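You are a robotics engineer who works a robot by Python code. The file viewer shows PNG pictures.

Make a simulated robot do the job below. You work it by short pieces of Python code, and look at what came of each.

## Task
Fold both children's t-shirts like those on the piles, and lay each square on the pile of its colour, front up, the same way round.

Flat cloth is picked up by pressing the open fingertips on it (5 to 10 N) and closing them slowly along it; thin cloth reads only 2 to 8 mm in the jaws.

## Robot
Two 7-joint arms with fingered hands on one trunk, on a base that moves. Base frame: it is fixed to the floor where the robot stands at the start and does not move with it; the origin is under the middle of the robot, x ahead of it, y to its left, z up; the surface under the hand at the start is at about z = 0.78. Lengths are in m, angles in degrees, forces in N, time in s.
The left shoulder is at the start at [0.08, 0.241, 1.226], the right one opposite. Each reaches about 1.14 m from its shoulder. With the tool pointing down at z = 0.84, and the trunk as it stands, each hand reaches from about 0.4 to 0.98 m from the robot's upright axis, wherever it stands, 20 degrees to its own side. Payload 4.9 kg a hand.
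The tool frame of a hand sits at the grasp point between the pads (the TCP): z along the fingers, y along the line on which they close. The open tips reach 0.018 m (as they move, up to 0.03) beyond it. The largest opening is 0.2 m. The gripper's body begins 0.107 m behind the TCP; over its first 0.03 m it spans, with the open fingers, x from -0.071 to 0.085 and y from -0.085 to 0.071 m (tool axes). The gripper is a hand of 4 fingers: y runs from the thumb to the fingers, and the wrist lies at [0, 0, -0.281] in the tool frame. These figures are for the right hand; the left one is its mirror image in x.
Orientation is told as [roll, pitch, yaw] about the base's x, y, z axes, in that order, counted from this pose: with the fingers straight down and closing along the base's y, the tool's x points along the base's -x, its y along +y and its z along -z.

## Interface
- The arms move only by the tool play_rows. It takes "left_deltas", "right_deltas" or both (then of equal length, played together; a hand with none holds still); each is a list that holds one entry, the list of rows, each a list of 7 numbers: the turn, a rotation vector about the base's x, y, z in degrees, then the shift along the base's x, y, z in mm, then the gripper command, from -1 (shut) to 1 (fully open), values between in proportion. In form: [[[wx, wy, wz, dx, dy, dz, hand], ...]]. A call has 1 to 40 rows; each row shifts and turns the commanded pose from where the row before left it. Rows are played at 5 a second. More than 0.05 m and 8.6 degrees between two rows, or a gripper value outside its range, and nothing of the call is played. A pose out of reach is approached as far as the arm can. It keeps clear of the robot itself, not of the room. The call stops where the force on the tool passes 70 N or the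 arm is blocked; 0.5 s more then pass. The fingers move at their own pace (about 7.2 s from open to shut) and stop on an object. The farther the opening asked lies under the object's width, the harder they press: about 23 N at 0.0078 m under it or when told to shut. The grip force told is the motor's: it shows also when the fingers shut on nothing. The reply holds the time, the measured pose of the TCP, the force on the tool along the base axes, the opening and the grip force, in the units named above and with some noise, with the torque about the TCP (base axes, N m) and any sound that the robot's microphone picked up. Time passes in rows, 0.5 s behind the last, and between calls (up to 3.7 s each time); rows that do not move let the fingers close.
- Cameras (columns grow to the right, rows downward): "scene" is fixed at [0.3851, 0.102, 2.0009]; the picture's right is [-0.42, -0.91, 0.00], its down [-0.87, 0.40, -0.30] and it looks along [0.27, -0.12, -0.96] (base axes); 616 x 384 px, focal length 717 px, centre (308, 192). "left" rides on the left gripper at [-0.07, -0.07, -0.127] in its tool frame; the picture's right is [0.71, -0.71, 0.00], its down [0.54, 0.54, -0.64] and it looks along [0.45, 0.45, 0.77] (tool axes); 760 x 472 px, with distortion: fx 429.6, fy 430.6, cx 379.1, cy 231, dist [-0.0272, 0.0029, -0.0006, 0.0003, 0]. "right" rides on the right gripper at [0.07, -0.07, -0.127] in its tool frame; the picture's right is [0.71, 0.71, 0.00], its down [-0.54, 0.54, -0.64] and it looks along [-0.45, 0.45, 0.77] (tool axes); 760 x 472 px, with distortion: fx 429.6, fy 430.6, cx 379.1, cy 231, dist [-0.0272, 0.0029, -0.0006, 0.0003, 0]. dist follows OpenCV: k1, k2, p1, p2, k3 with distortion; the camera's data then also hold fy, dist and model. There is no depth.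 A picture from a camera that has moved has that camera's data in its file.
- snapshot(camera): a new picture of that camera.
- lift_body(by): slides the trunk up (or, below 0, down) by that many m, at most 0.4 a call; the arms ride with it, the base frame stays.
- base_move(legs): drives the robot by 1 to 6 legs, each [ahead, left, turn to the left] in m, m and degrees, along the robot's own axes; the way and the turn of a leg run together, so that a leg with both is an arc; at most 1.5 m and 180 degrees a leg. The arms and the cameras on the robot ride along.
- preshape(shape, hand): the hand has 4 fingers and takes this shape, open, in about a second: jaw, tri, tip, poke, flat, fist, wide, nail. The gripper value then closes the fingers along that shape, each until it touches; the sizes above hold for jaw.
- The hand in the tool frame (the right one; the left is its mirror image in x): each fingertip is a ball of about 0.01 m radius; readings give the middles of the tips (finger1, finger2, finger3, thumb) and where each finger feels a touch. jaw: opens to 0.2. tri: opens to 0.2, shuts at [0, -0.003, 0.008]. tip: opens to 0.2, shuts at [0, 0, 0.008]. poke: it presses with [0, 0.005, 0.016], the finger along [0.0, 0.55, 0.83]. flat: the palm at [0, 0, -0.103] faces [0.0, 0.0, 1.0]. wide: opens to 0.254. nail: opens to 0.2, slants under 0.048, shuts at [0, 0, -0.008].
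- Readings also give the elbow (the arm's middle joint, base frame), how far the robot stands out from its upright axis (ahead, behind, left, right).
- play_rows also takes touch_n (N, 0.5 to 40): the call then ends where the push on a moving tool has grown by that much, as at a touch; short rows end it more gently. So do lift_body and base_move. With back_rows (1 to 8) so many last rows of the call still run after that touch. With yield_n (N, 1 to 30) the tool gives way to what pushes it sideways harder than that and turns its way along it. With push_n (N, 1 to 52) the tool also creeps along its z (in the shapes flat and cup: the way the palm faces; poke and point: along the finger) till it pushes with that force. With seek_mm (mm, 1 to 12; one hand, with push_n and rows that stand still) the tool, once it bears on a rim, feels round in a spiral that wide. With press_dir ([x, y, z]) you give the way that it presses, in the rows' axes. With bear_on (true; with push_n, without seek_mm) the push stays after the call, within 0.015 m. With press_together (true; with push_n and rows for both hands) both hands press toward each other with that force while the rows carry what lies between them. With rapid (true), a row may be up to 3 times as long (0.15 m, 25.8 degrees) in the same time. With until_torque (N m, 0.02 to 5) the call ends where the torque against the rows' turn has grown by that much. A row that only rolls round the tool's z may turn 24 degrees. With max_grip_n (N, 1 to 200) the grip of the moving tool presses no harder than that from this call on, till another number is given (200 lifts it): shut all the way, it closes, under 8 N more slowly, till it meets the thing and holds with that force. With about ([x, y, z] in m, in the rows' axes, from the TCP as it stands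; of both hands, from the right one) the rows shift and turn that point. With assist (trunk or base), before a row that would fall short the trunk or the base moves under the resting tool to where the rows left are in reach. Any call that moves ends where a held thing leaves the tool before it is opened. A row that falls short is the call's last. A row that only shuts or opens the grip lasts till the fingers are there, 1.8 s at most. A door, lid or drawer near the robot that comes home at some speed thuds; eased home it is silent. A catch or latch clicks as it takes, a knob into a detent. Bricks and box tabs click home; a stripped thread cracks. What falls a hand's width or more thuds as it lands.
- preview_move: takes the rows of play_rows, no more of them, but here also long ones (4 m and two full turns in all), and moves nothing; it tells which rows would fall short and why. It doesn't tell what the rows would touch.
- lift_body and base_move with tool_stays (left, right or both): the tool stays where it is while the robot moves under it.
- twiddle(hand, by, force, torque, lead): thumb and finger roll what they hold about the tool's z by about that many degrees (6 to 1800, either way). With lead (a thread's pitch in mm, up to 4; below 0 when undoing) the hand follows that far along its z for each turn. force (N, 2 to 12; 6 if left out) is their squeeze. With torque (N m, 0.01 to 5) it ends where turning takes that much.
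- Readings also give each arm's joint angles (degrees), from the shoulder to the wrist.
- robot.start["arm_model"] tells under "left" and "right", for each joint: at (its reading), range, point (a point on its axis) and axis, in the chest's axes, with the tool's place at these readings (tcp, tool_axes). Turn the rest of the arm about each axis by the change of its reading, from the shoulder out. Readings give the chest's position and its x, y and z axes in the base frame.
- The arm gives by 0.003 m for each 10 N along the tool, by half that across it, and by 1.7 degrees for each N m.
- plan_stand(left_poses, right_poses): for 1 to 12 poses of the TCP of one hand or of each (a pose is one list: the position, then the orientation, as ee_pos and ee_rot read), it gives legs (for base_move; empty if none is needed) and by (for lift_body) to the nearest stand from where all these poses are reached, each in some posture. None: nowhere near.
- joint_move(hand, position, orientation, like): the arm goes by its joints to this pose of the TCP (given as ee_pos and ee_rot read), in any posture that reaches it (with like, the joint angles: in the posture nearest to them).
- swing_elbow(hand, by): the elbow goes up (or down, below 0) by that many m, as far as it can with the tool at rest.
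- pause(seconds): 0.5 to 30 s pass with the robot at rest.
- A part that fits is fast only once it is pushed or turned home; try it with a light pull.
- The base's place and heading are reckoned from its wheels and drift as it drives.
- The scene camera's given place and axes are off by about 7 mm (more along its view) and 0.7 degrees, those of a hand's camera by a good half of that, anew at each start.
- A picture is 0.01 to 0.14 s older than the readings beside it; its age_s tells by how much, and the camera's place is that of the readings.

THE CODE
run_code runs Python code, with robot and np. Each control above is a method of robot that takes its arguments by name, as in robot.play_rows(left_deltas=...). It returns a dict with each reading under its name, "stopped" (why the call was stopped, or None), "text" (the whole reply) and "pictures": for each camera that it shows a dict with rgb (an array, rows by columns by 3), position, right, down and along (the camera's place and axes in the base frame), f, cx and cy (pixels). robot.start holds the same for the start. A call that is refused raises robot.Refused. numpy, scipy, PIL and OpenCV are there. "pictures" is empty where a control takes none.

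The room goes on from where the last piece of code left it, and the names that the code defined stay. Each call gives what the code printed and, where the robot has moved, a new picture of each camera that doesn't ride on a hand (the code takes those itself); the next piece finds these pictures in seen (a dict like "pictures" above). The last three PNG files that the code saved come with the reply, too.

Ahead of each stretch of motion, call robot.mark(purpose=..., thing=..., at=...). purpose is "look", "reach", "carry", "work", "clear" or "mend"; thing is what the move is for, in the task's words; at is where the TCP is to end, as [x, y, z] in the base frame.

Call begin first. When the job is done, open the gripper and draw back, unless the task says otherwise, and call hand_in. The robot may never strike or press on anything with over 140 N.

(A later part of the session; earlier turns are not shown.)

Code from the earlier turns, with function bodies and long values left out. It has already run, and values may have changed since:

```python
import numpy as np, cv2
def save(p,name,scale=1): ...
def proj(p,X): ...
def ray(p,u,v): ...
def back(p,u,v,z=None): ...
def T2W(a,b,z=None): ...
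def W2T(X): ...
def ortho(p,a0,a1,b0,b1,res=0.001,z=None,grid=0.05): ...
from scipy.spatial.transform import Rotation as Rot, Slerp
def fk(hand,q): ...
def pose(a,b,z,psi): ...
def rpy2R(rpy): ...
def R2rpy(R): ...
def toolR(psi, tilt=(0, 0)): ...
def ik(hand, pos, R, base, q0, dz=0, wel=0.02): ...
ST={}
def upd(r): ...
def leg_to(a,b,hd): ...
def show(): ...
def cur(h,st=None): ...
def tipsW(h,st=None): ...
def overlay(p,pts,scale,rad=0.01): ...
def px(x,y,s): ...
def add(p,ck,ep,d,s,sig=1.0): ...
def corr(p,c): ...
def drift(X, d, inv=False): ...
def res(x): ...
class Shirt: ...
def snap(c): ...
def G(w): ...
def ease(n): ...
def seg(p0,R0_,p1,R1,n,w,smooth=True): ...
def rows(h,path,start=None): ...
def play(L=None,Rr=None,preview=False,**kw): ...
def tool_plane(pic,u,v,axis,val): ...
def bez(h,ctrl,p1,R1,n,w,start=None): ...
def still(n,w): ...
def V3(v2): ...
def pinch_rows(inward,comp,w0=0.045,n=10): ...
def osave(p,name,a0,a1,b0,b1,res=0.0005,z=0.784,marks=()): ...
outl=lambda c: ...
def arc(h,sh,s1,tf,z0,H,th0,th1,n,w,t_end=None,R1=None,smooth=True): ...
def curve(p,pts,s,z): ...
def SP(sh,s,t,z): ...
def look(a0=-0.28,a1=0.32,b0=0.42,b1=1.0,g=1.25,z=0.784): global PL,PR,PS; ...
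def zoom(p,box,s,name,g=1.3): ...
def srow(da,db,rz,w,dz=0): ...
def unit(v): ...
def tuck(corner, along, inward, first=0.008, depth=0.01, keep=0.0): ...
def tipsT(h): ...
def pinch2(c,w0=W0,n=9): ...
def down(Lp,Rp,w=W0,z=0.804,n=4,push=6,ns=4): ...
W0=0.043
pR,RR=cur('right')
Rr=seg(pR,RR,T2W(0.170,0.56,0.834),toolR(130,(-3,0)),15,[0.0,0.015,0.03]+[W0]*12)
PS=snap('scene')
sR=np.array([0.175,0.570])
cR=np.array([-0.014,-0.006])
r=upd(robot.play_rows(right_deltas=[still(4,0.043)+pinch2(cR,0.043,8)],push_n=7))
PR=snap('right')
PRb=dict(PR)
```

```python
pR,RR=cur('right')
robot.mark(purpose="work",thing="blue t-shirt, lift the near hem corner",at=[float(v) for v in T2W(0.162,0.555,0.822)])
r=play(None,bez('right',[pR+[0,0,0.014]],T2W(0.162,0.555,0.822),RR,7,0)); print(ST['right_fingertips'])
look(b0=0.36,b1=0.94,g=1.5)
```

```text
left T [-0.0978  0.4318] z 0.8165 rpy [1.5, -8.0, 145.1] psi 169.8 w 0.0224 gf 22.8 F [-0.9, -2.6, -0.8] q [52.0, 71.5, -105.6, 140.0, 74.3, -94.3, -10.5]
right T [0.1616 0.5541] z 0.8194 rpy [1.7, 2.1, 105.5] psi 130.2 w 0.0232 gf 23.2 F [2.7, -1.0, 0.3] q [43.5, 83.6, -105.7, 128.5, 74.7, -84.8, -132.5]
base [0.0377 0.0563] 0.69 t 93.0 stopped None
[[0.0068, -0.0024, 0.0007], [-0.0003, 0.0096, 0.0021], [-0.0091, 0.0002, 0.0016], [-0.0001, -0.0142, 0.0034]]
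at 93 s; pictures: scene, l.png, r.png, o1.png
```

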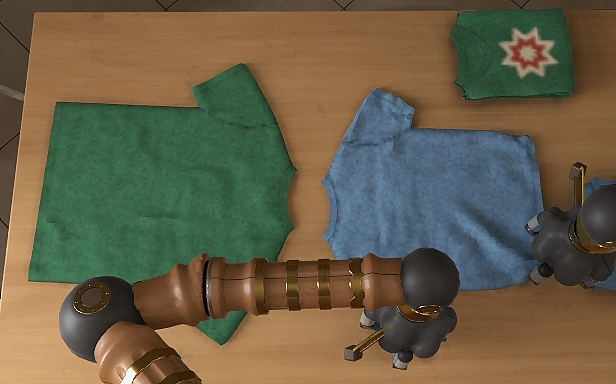

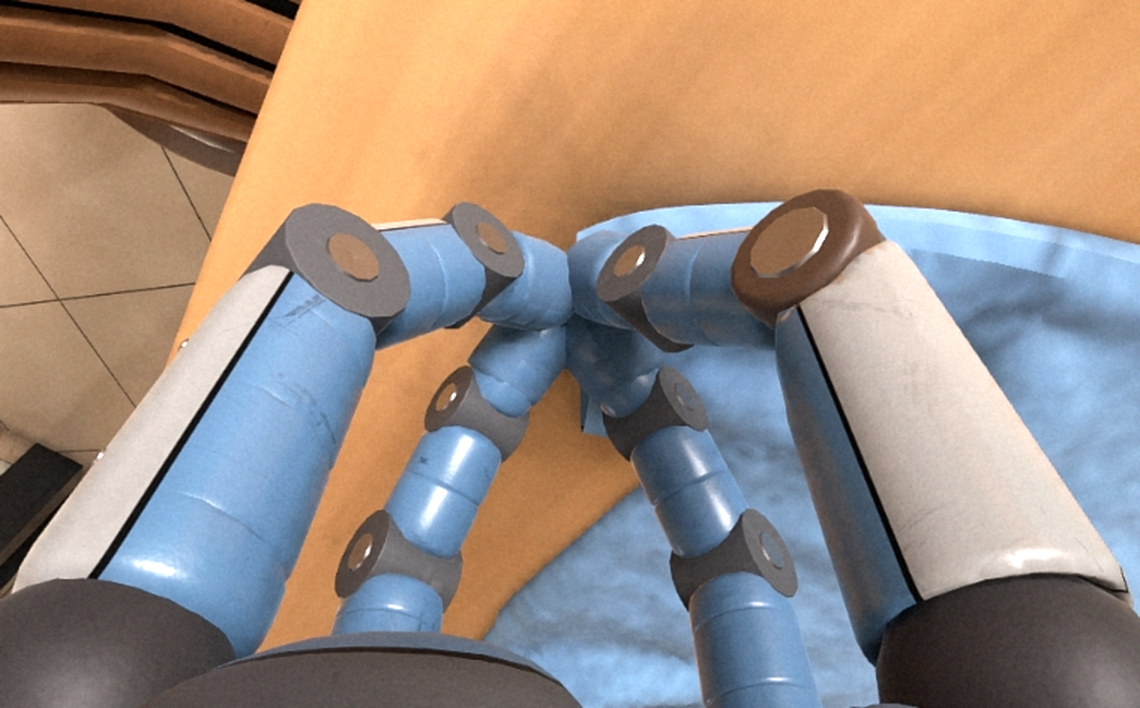

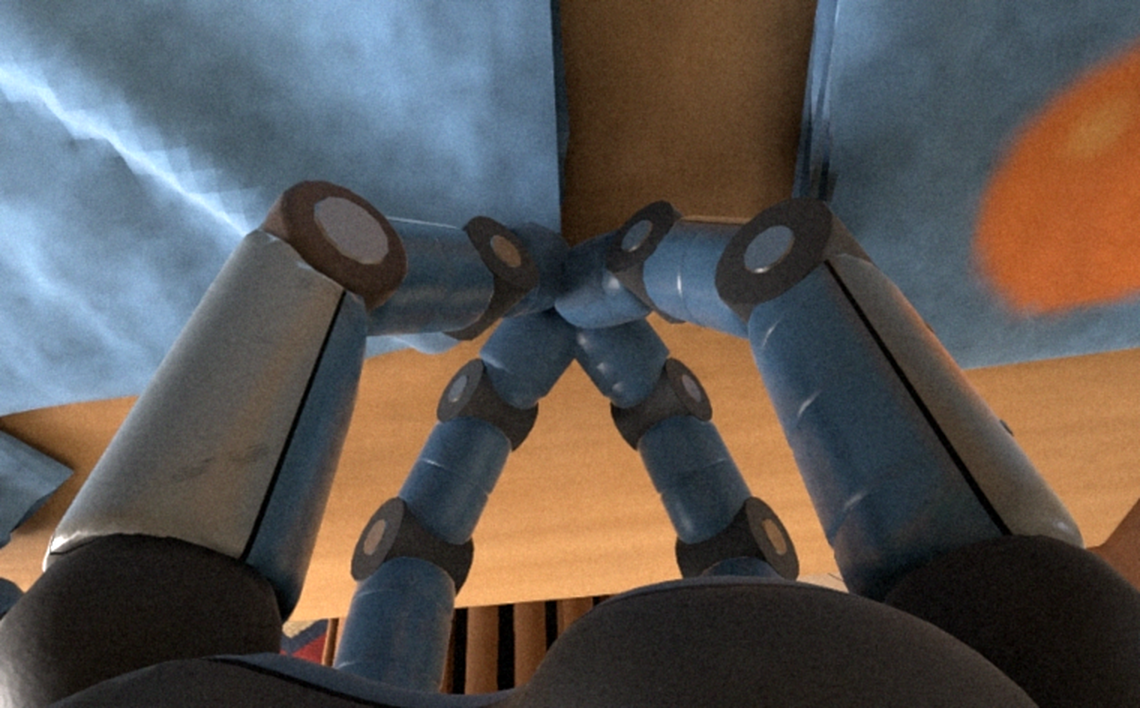

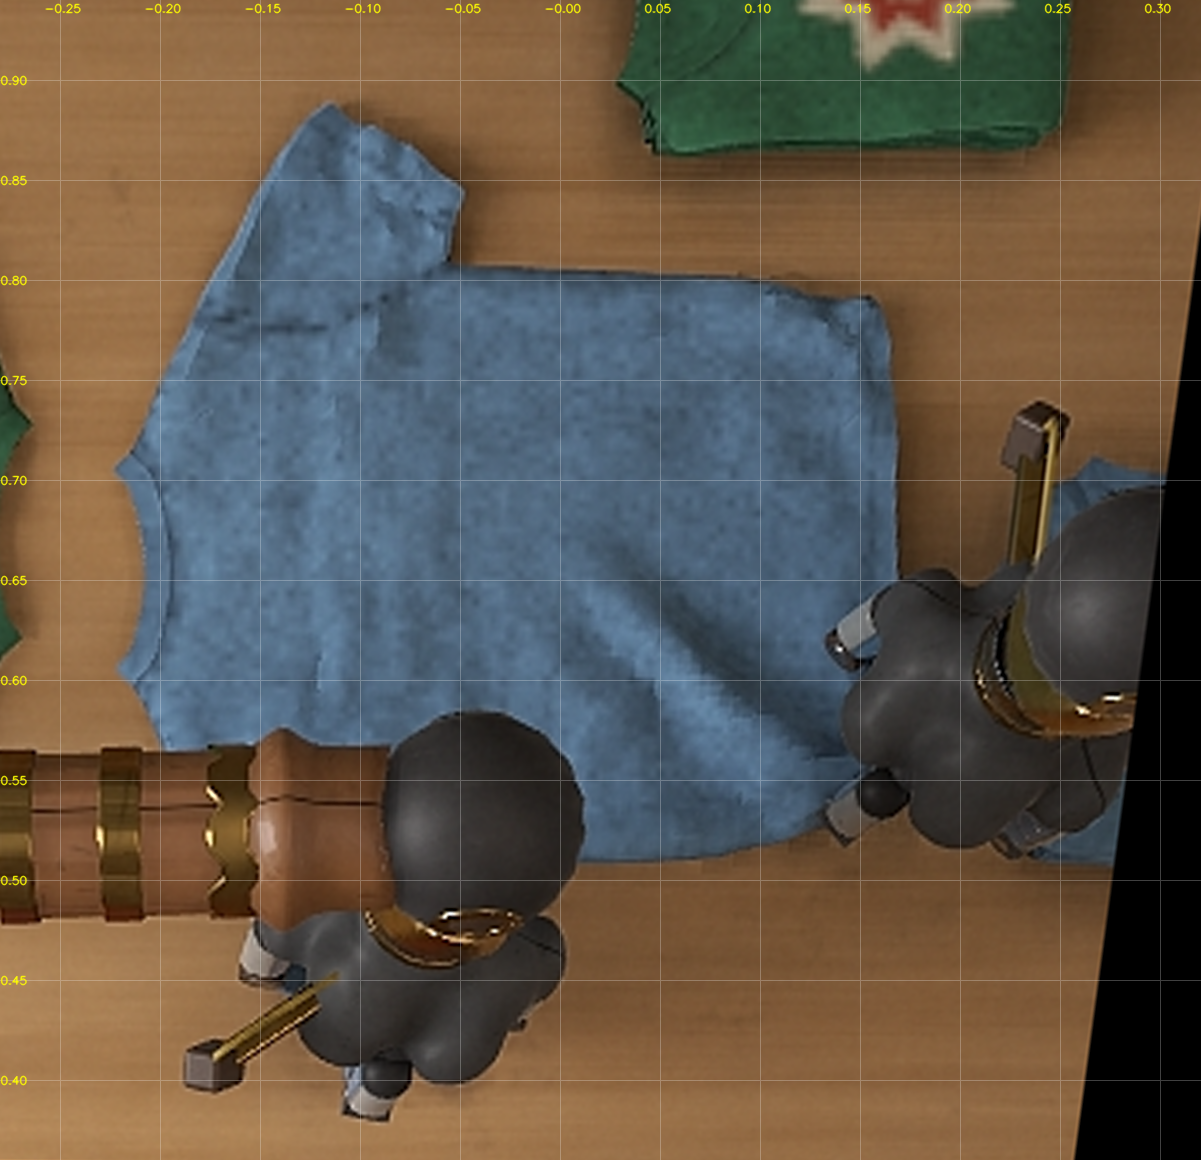

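```python
BL=Shirt((-0.2215,0.657),(0.172,0.650))
for h in ['left','right']: print(BL.st(W2T(cur(h)[0])))
def foldarc(h,sh,s1,t1,z1,H,R1,n,u1=1.0):
    p0,R0_=cur(h); s0,t0=sh.st(W2T(p0)); z0=p0[2]; rv=Rot.from_matrix(R1@R0_.T).as_rotvec(); out=[]
    for u in ease(n)*u1:
        k=(1-np.cos(np.pi*u))/2
        out.append((SP(sh,s0+(s1-s0)*k,t0+(t1-t0)*k,z0+(z1-z0)*k+H*np.sin(np.pi*u)),Rot.from_rotvec(rv*u).as_matrix()@R0_,0))
    return out
robot.mark(purpose="work",thing="blue t-shirt, fold the near side in",at=[float(v) for v in SP(BL,0.125,0.042,0.818)])
n=20
L=foldarc('left',BL,0.124,0.042,0.822,0.108,toolR(169.8,(0,25)),n,0.86)
Rr=foldarc('right',BL,0.384,-0.056,0.816,0.024,toolR(130,(0,28)),n,0.86)
play(L,Rr,preview=True)
r=play(L,Rr); look(b0=0.42,b1=0.94,g=1.4)
```

```text
[ 0.1277 -0.2229]
[ 0.3849 -0.0961]
every row is in reach
left fingertips at the last pose, as now bent (base frame): [[0.655, -0.192, 0.87], [0.656, -0.205, 0.867], [0.669, -0.203, 0.862], [0.667, -0.188, 0.863]]
right fingertips at the last pose, as now bent (base frame): [[0.474, -0.4, 0.823], [0.461, -0.397, 0.827], [0.468, -0.385, 0.827], [0.482, -0.39, 0.818]]
left T [-0.0968  0.684 ] z 0.8673 rpy [4.1, -21.9, 144.2] psi 168.9 w 0.0221 gf 22.5 F [-1.2, 1.0, -0.6] q [33.8, 82.1, -94.4, 90.3, 100.5, -97.8, -43.3]
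right T [0.1612 0.5921] z 0.8266 rpy [19.1, -14.6, 102.8] psi 127.5 w 0.0232 gf 23.4 F [2.2, 1.5, -0.8] q [39.0, 80.4, -100.5, 104.8, 99.4, -92.3, -152.8]
base [0.0377 0.0563] 0.69 t 97.5 stopped None
at 98 s; pictures: scene, l.png, r.png, o1.png
```

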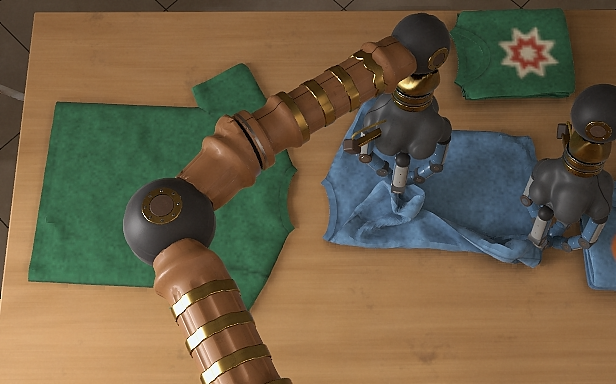

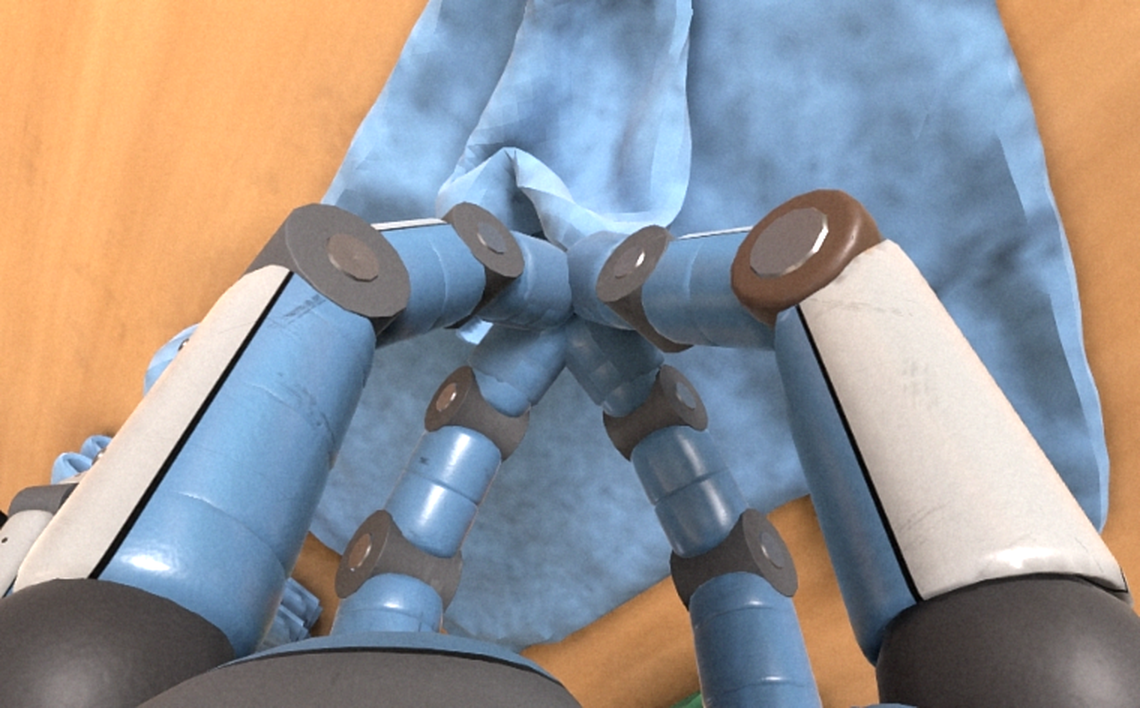

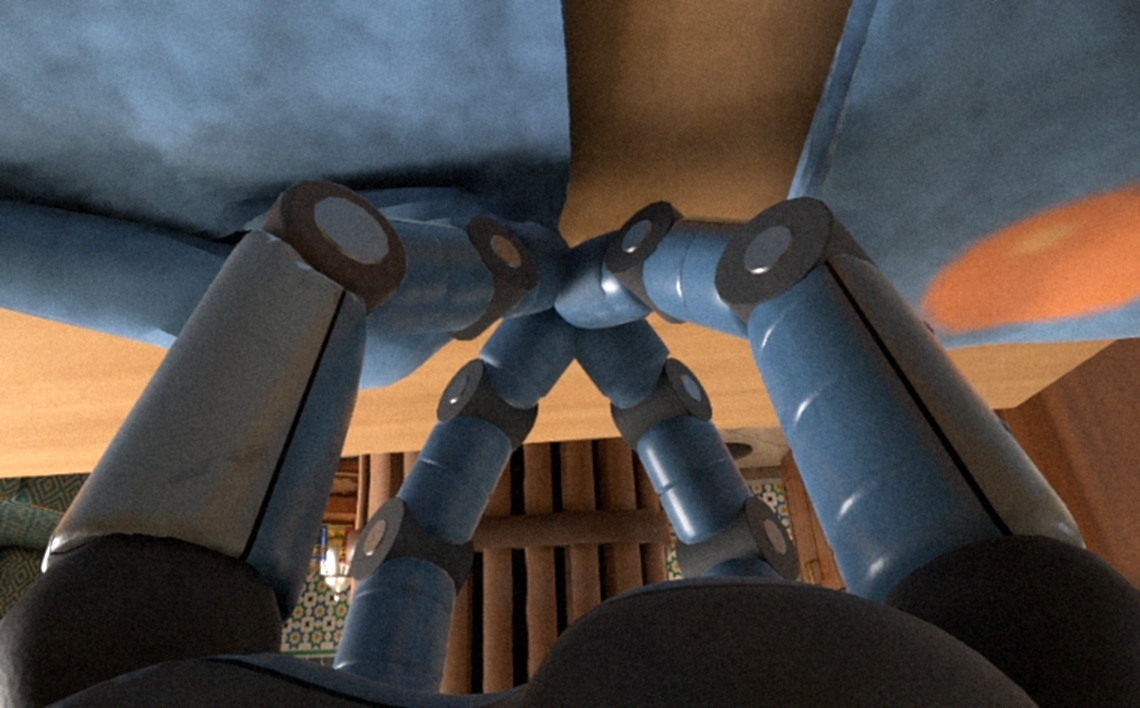

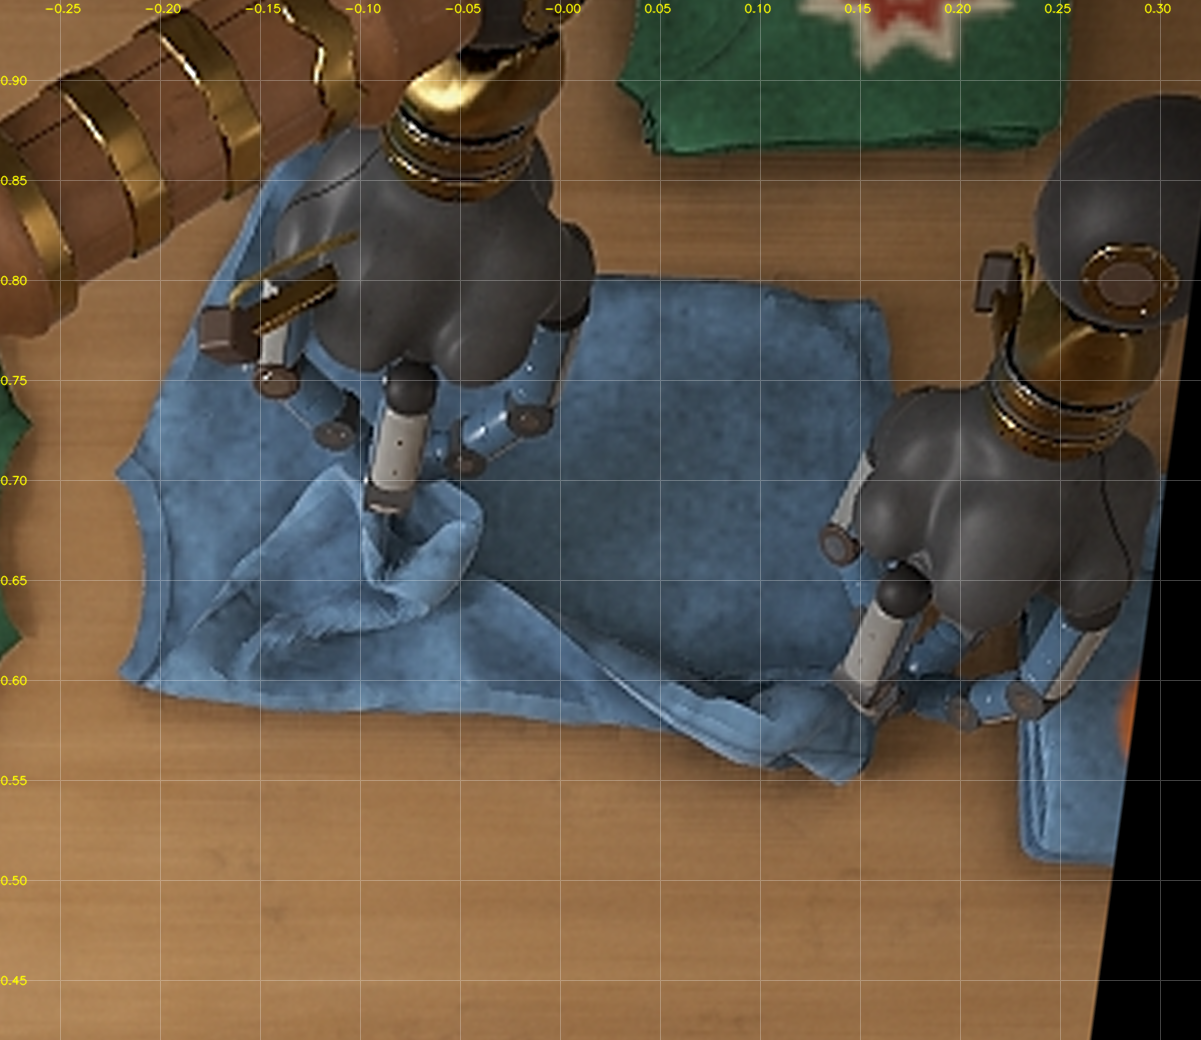

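```python
n=9
L=bez('left',[SP(BL,0.124,0.027,0.84)],SP(BL,0.126,0.027,0.822),toolR(169.8,(0,27)),n,0)
Rr=bez('right',[SP(BL,0.385,-0.04,0.835)],SP(BL,0.385,-0.034,0.821),toolR(130,(0,38)),n,0)
play(L,Rr,preview=True)
r=play(L,Rr); look(b0=0.42,b1=0.94,g=1.4); zoom(PS,(320,150,590,300),5,'o2.png')
```

```text
every row is in reach
left fingertips at the last pose, as now bent (base frame): [[0.652, -0.193, 0.825], [0.653, -0.206, 0.822], [0.666, -0.203, 0.816], [0.665, -0.188, 0.819]]
right fingertips at the last pose, as now bent (base frame): [[0.494, -0.412, 0.816], [0.482, -0.409, 0.824], [0.489, -0.397, 0.823], [0.501, -0.4, 0.811]]
left T [-0.0944  0.6825] z 0.8224 rpy [5.2, -26.7, 143.8] psi 168.5 w 0.0221 gf 23.2 F [-2.0, 0.6, -1.6] q [31.3, 78.8, -96.9, 83.8, 101.1, -98.2, -47.0]
right T [0.1634 0.6167] z 0.8203 rpy [30.8, -23.6, 98.9] psi 123.6 w 0.0232 gf 22.6 F [3.3, 3.5, -1.5] q [33.1, 77.9, -100.4, 87.2, 109.7, -100.4, -163.2]
base [0.0377 0.0563] 0.69 t 99.8 stopped None
at 100 s; pictures: scene, r.png, o1.png, o2.png
```

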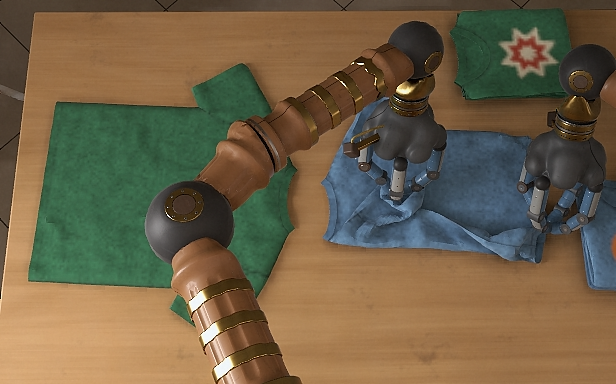

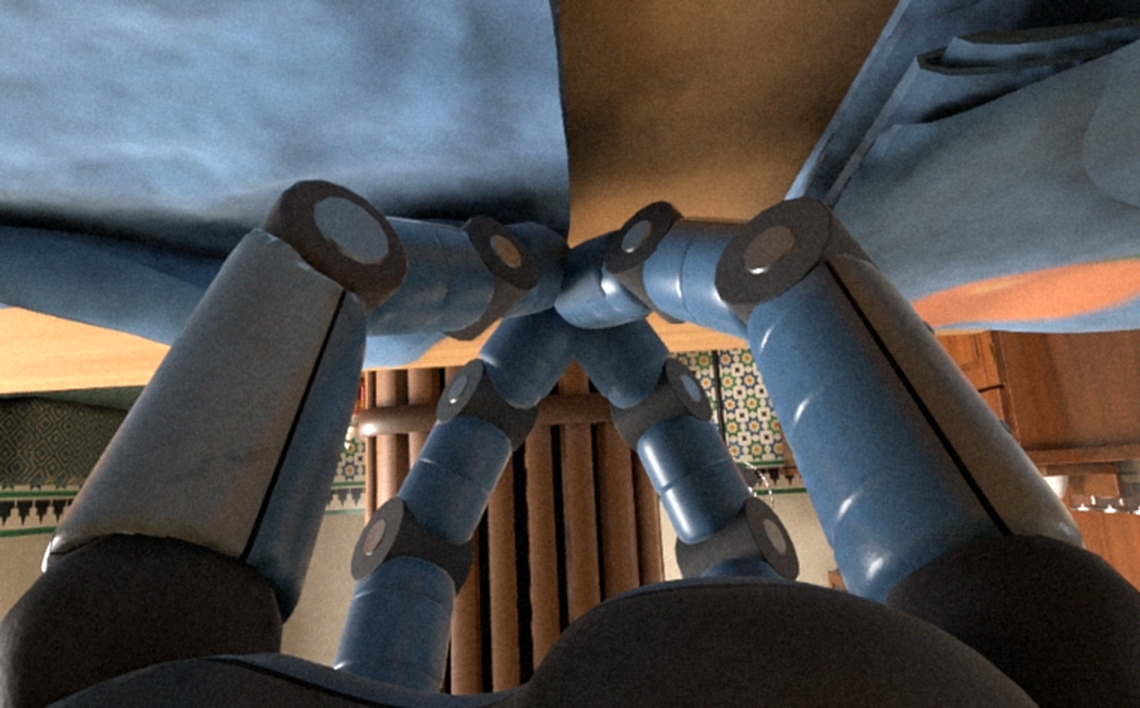

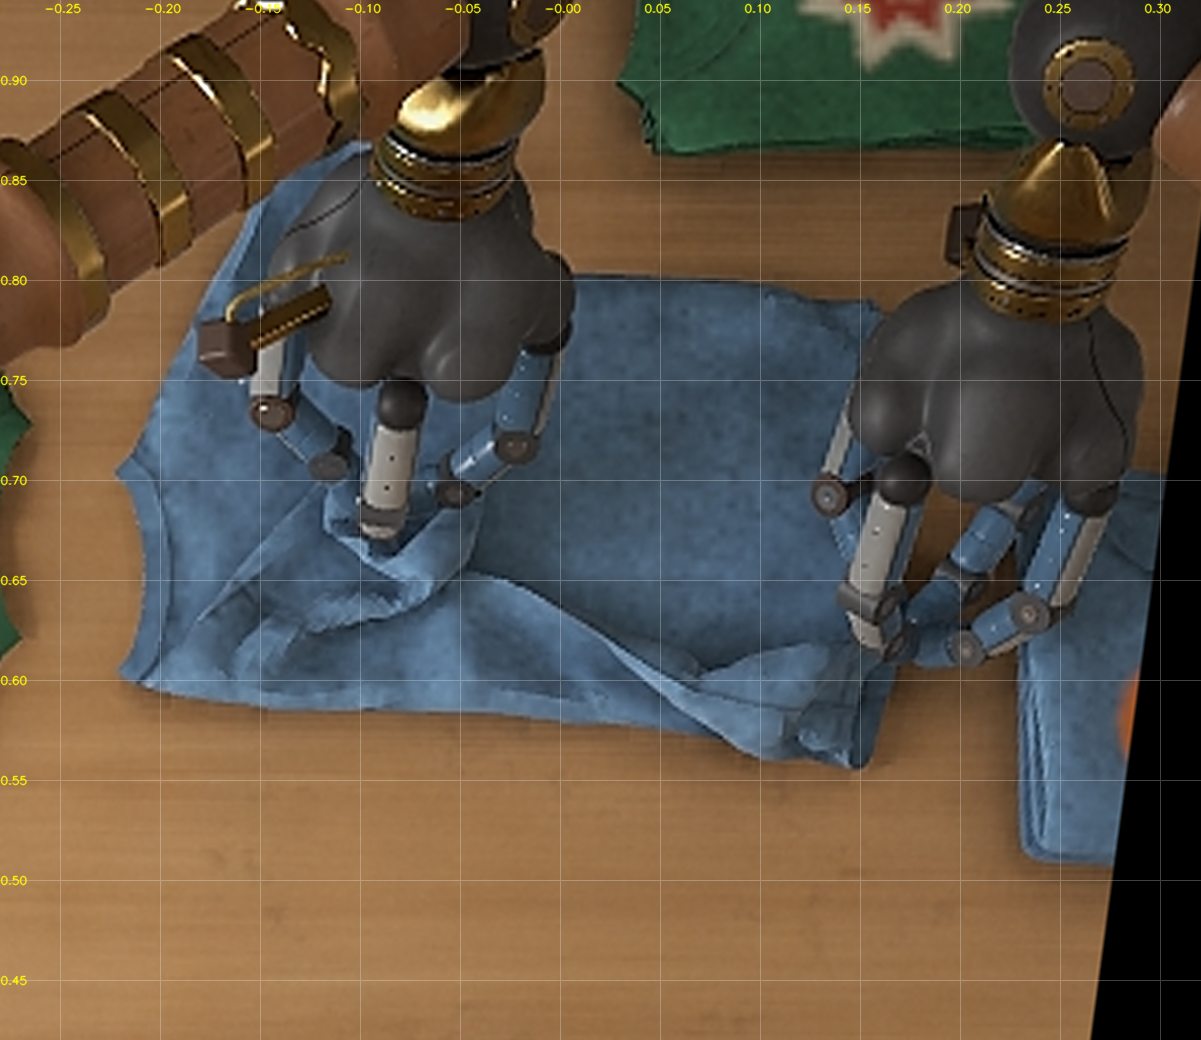

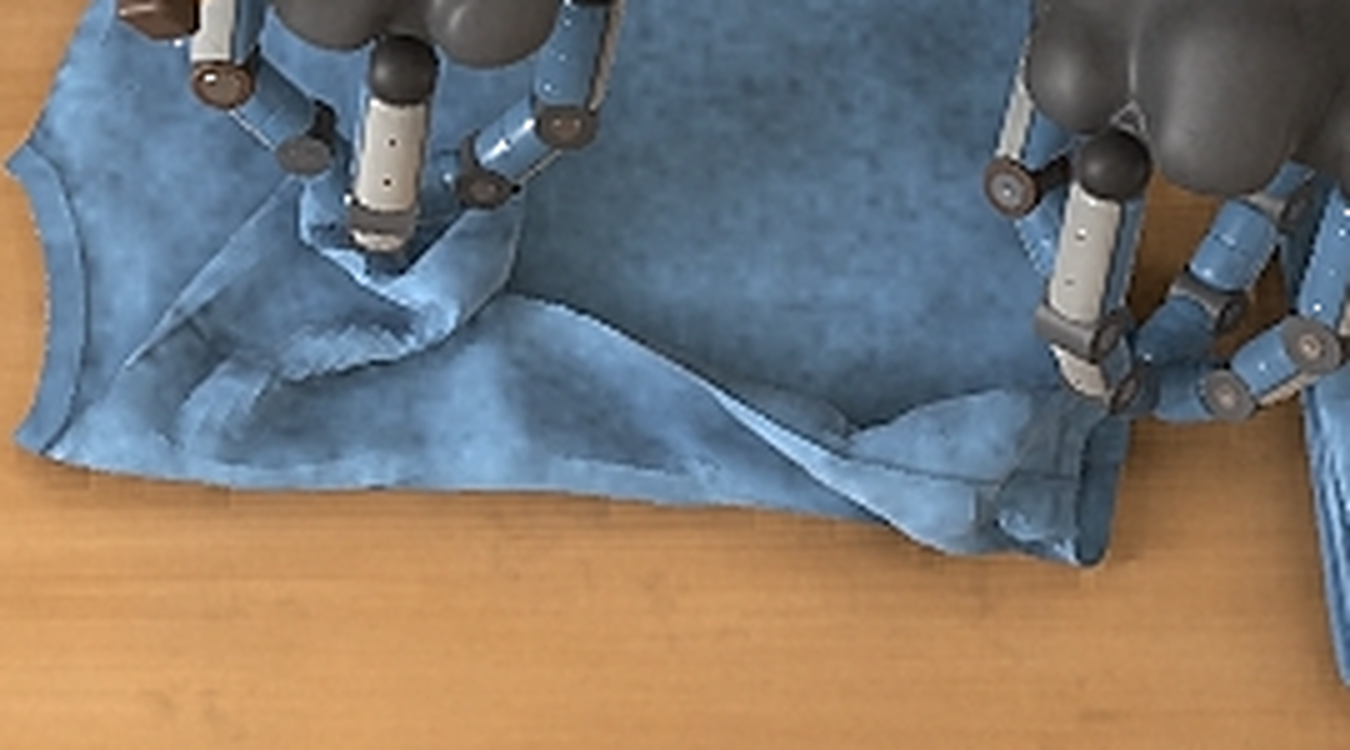

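```python
robot.mark(purpose="mend",thing="blue t-shirt, set the near fold line",at=[float(v) for v in SP(BL,0.112,0.022,0.82)])
n=11
L=bez('left',[SP(BL,0.12,0.0,0.875),SP(BL,0.115,-0.06,0.895)],SP(BL,0.112,-0.112,0.888),toolR(169.8,(0,8)),n,0)
r=play(L,None); PS=snap('scene'); osave(PS,'o0.png',-0.28,0.32,0.42,0.94)
```

```text
left T [-0.112   0.5421] z 0.8881 rpy [1.5, -7.9, 145.2] psi 169.9 w 0.0221 gf 23.3 F [-2.1, -0.3, -0.1] q [48.4, 84.0, -95.8, 127.7, 89.5, -90.3, -21.1]
right T [0.163  0.6163] z 0.821 rpy [30.7, -23.6, 98.9] psi 123.6 w 0.0232 gf 22.9 F [1.8, 2.4, -1.4] q [33.2, 77.9, -100.3, 87.2, 109.7, -100.4, -163.2]
base [0.0377 0.0563] 0.69 t 102.5 stopped None
at 103 s; pictures: scene, o0.png
```

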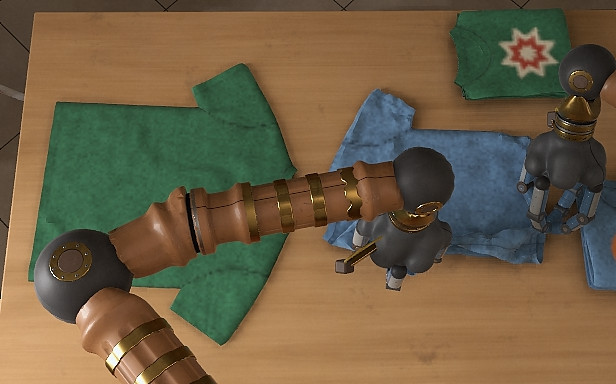

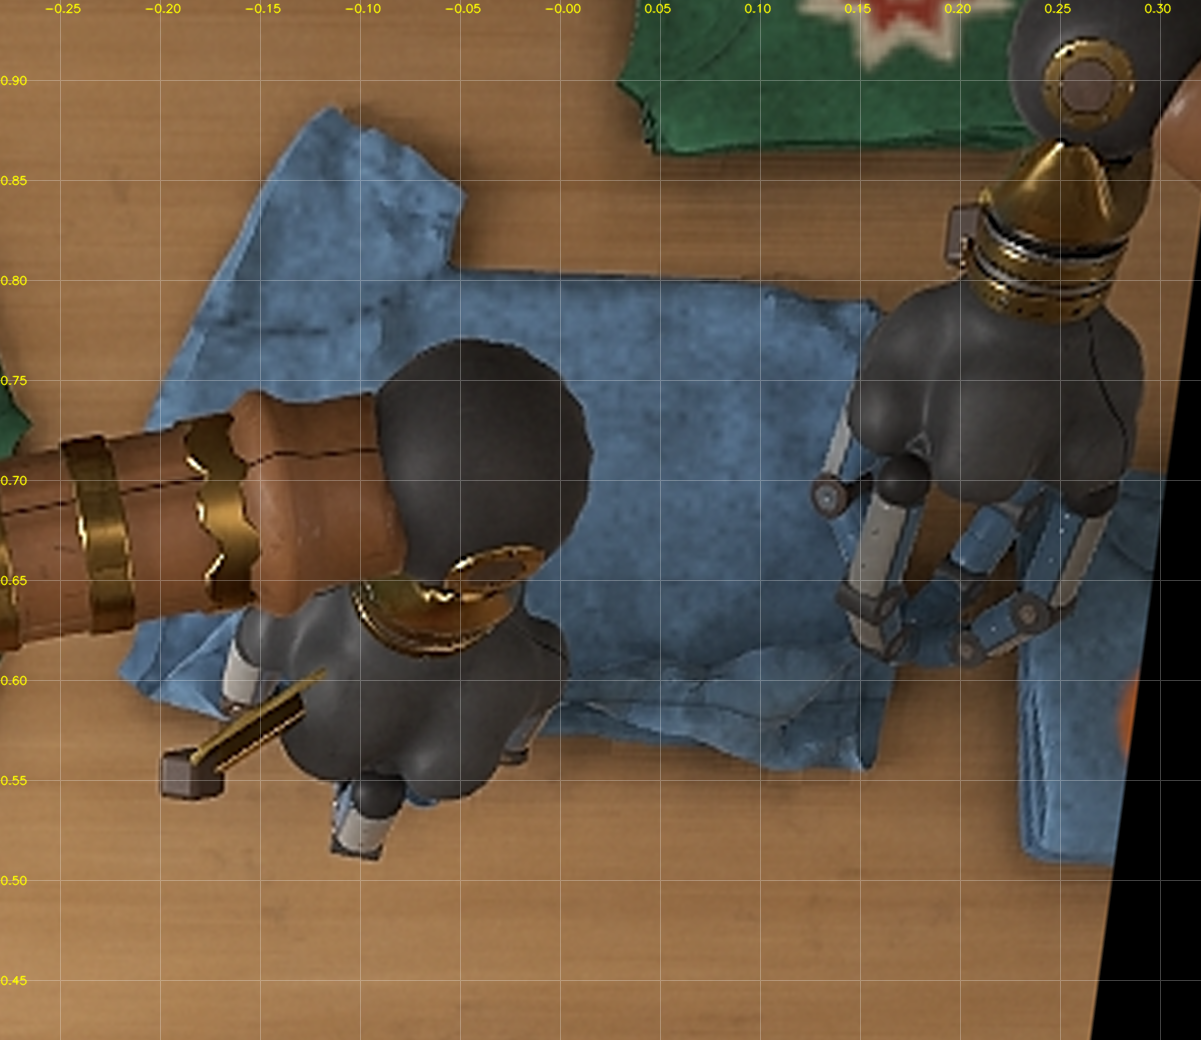

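```python
n=7
L=bez('left',[SP(BL,0.117,-0.16,0.885)],SP(BL,0.12,-0.195,0.858),toolR(169.8,(0,6)),n,0)
r=play(L,None); look(b0=0.42,b1=0.94,g=1.3)
```

```text
left T [-0.1048  0.4602] z 0.8587 rpy [1.4, -6.2, 145.2] psi 169.9 w 0.0221 gf 22.8 F [-1.7, -1.3, 0.3] q [50.4, 81.5, -101.9, 139.7, 81.5, -88.5, -10.5]
right T [0.1629 0.6164] z 0.821 rpy [30.7, -23.6, 98.9] psi 123.6 w 0.0232 gf 23.2 F [1.6, 2.3, -0.7] q [33.1, 77.8, -100.3, 87.1, 109.7, -100.4, -163.3]
base [0.0377 0.0563] 0.69 t 104.5 stopped None
at 105 s; pictures: scene, l.png, r.png, o1.png
```

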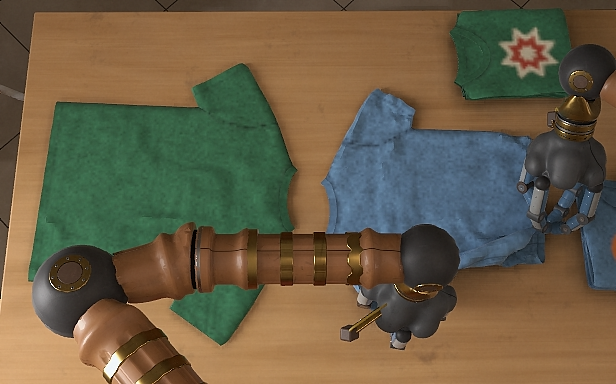

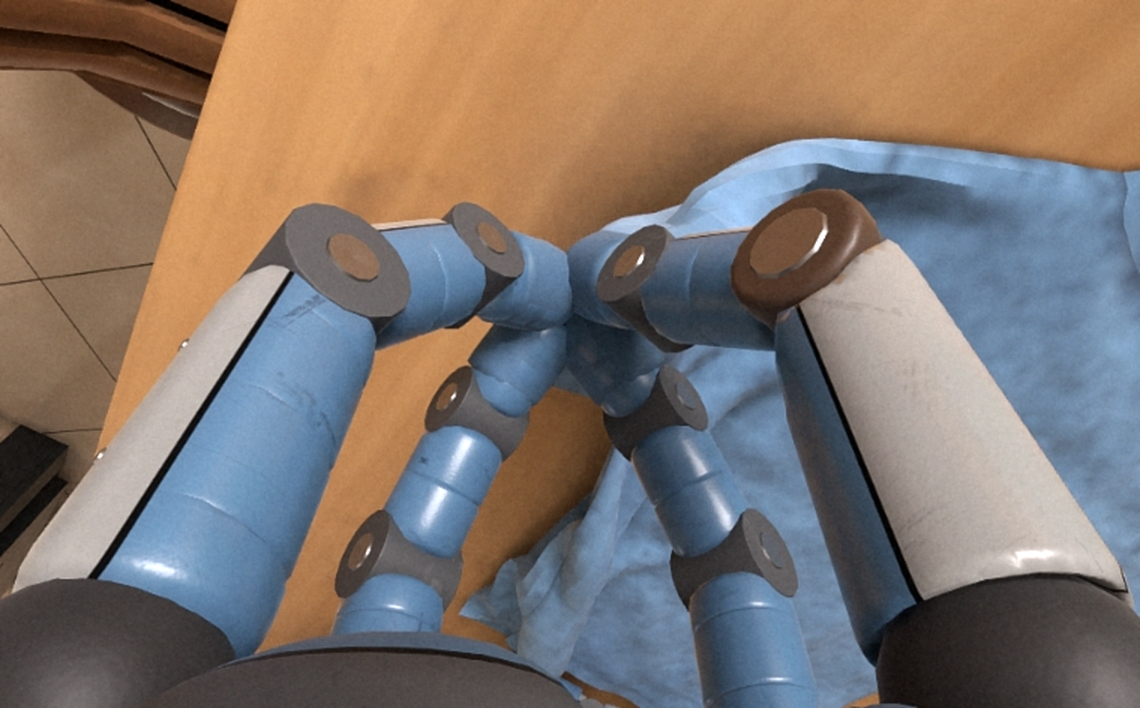

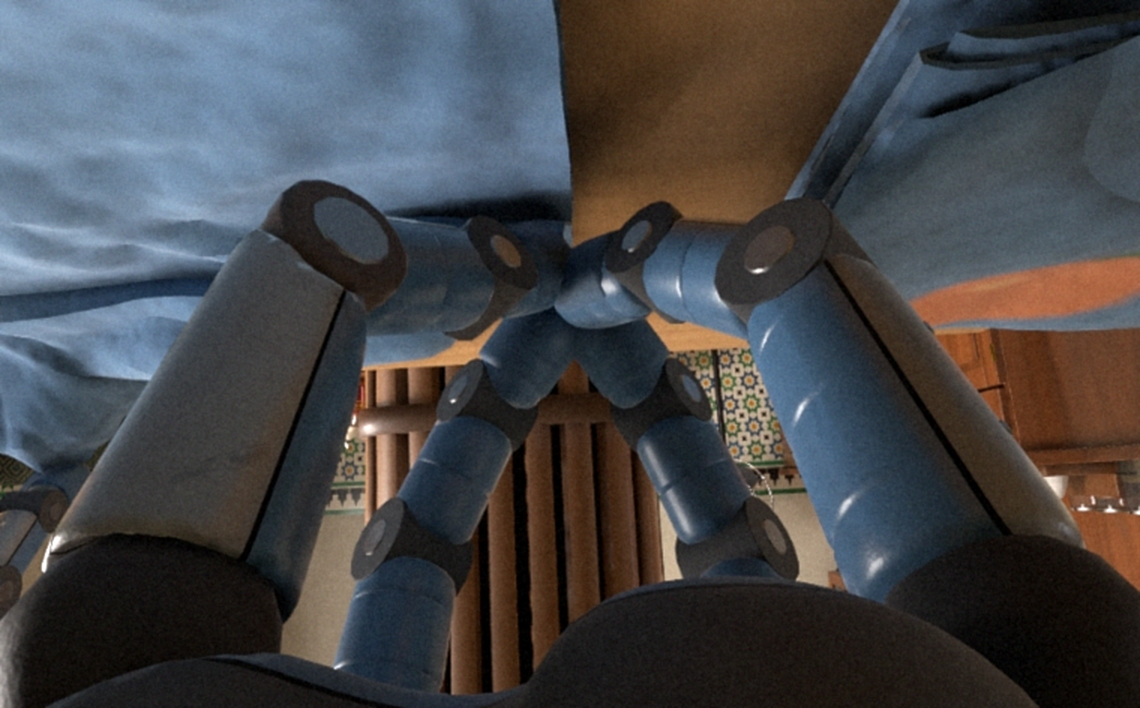

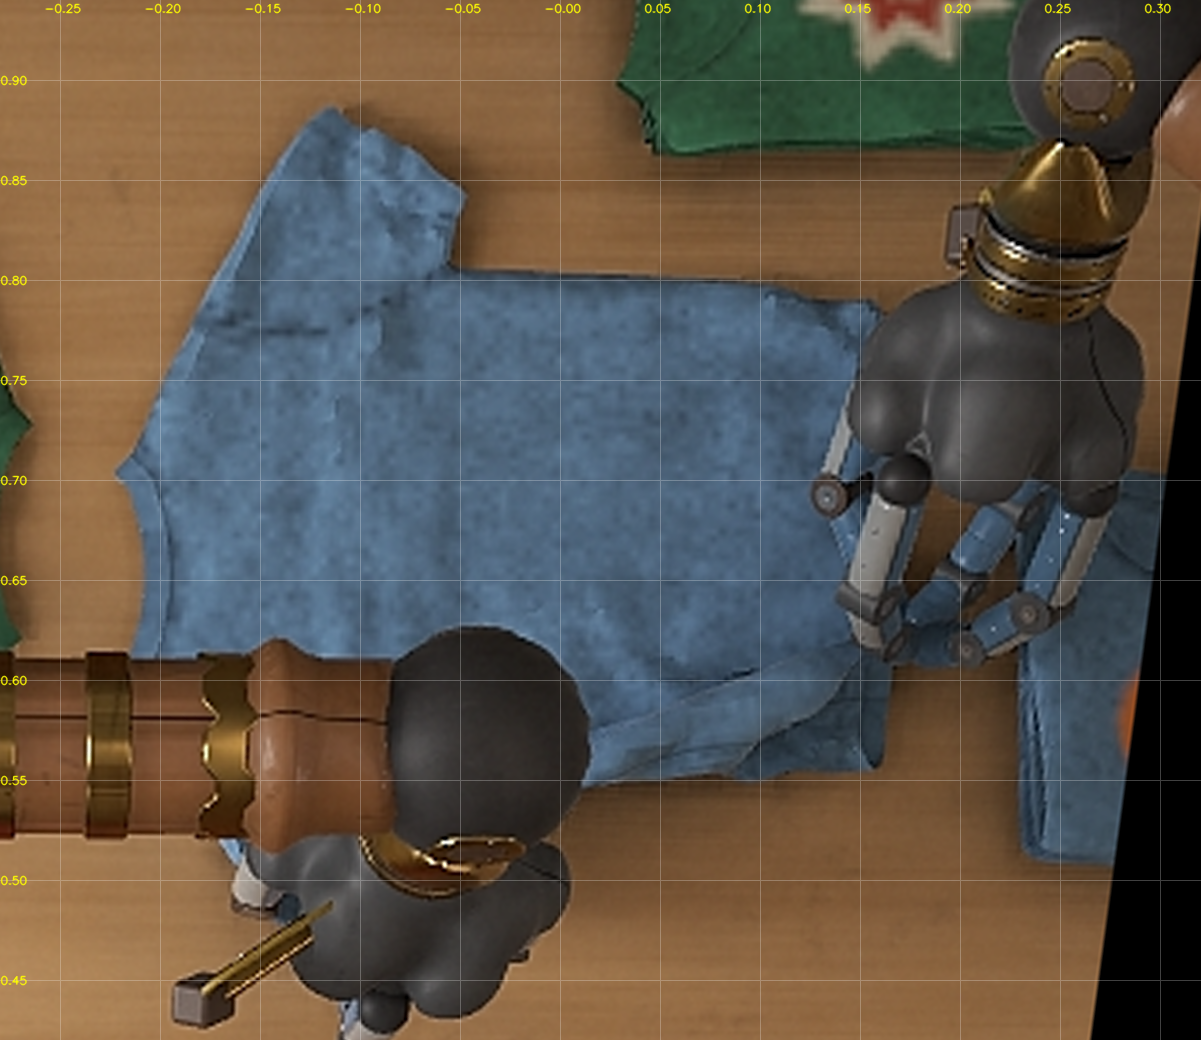

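```python
robot.mark(purpose="work",thing="blue t-shirt, fold the near side in",at=[float(v) for v in SP(BL,0.114,0.016,0.822)])
n=16
L=bez('left',[SP(BL,0.118,-0.135,0.915),SP(BL,0.114,-0.03,0.91)],SP(BL,0.114,0.014,0.824),toolR(169.8,(0,27)),n,0)
pR,RR=cur('right')
Rr=bez('right',[pR,pR],SP(BL,0.385,-0.017,0.819),RR,n,0)
r=play(L,Rr); look(b0=0.42,b1=0.94,g=1.3); zoom(PS,(320,150,590,300),5,'o2.png')
```

```text
left T [-0.1072  0.6689] z 0.8235 rpy [4.7, -26.1, 144.0] psi 168.7 w 0.0221 gf 22.9 F [-1.7, -0.8, -0.3] q [33.8, 79.1, -97.5, 87.7, 100.5, -97.7, -45.6]
right T [0.1637 0.6327] z 0.8186 rpy [30.7, -23.6, 98.9] psi 123.6 w 0.0232 gf 23.2 F [1.7, 0.3, -0.7] q [31.8, 77.7, -99.8, 83.8, 109.4, -101.3, -165.1]
base [0.0377 0.0563] 0.69 t 108.7 stopped None
at 109 s; pictures: scene, r.png, o1.png, o2.png
```

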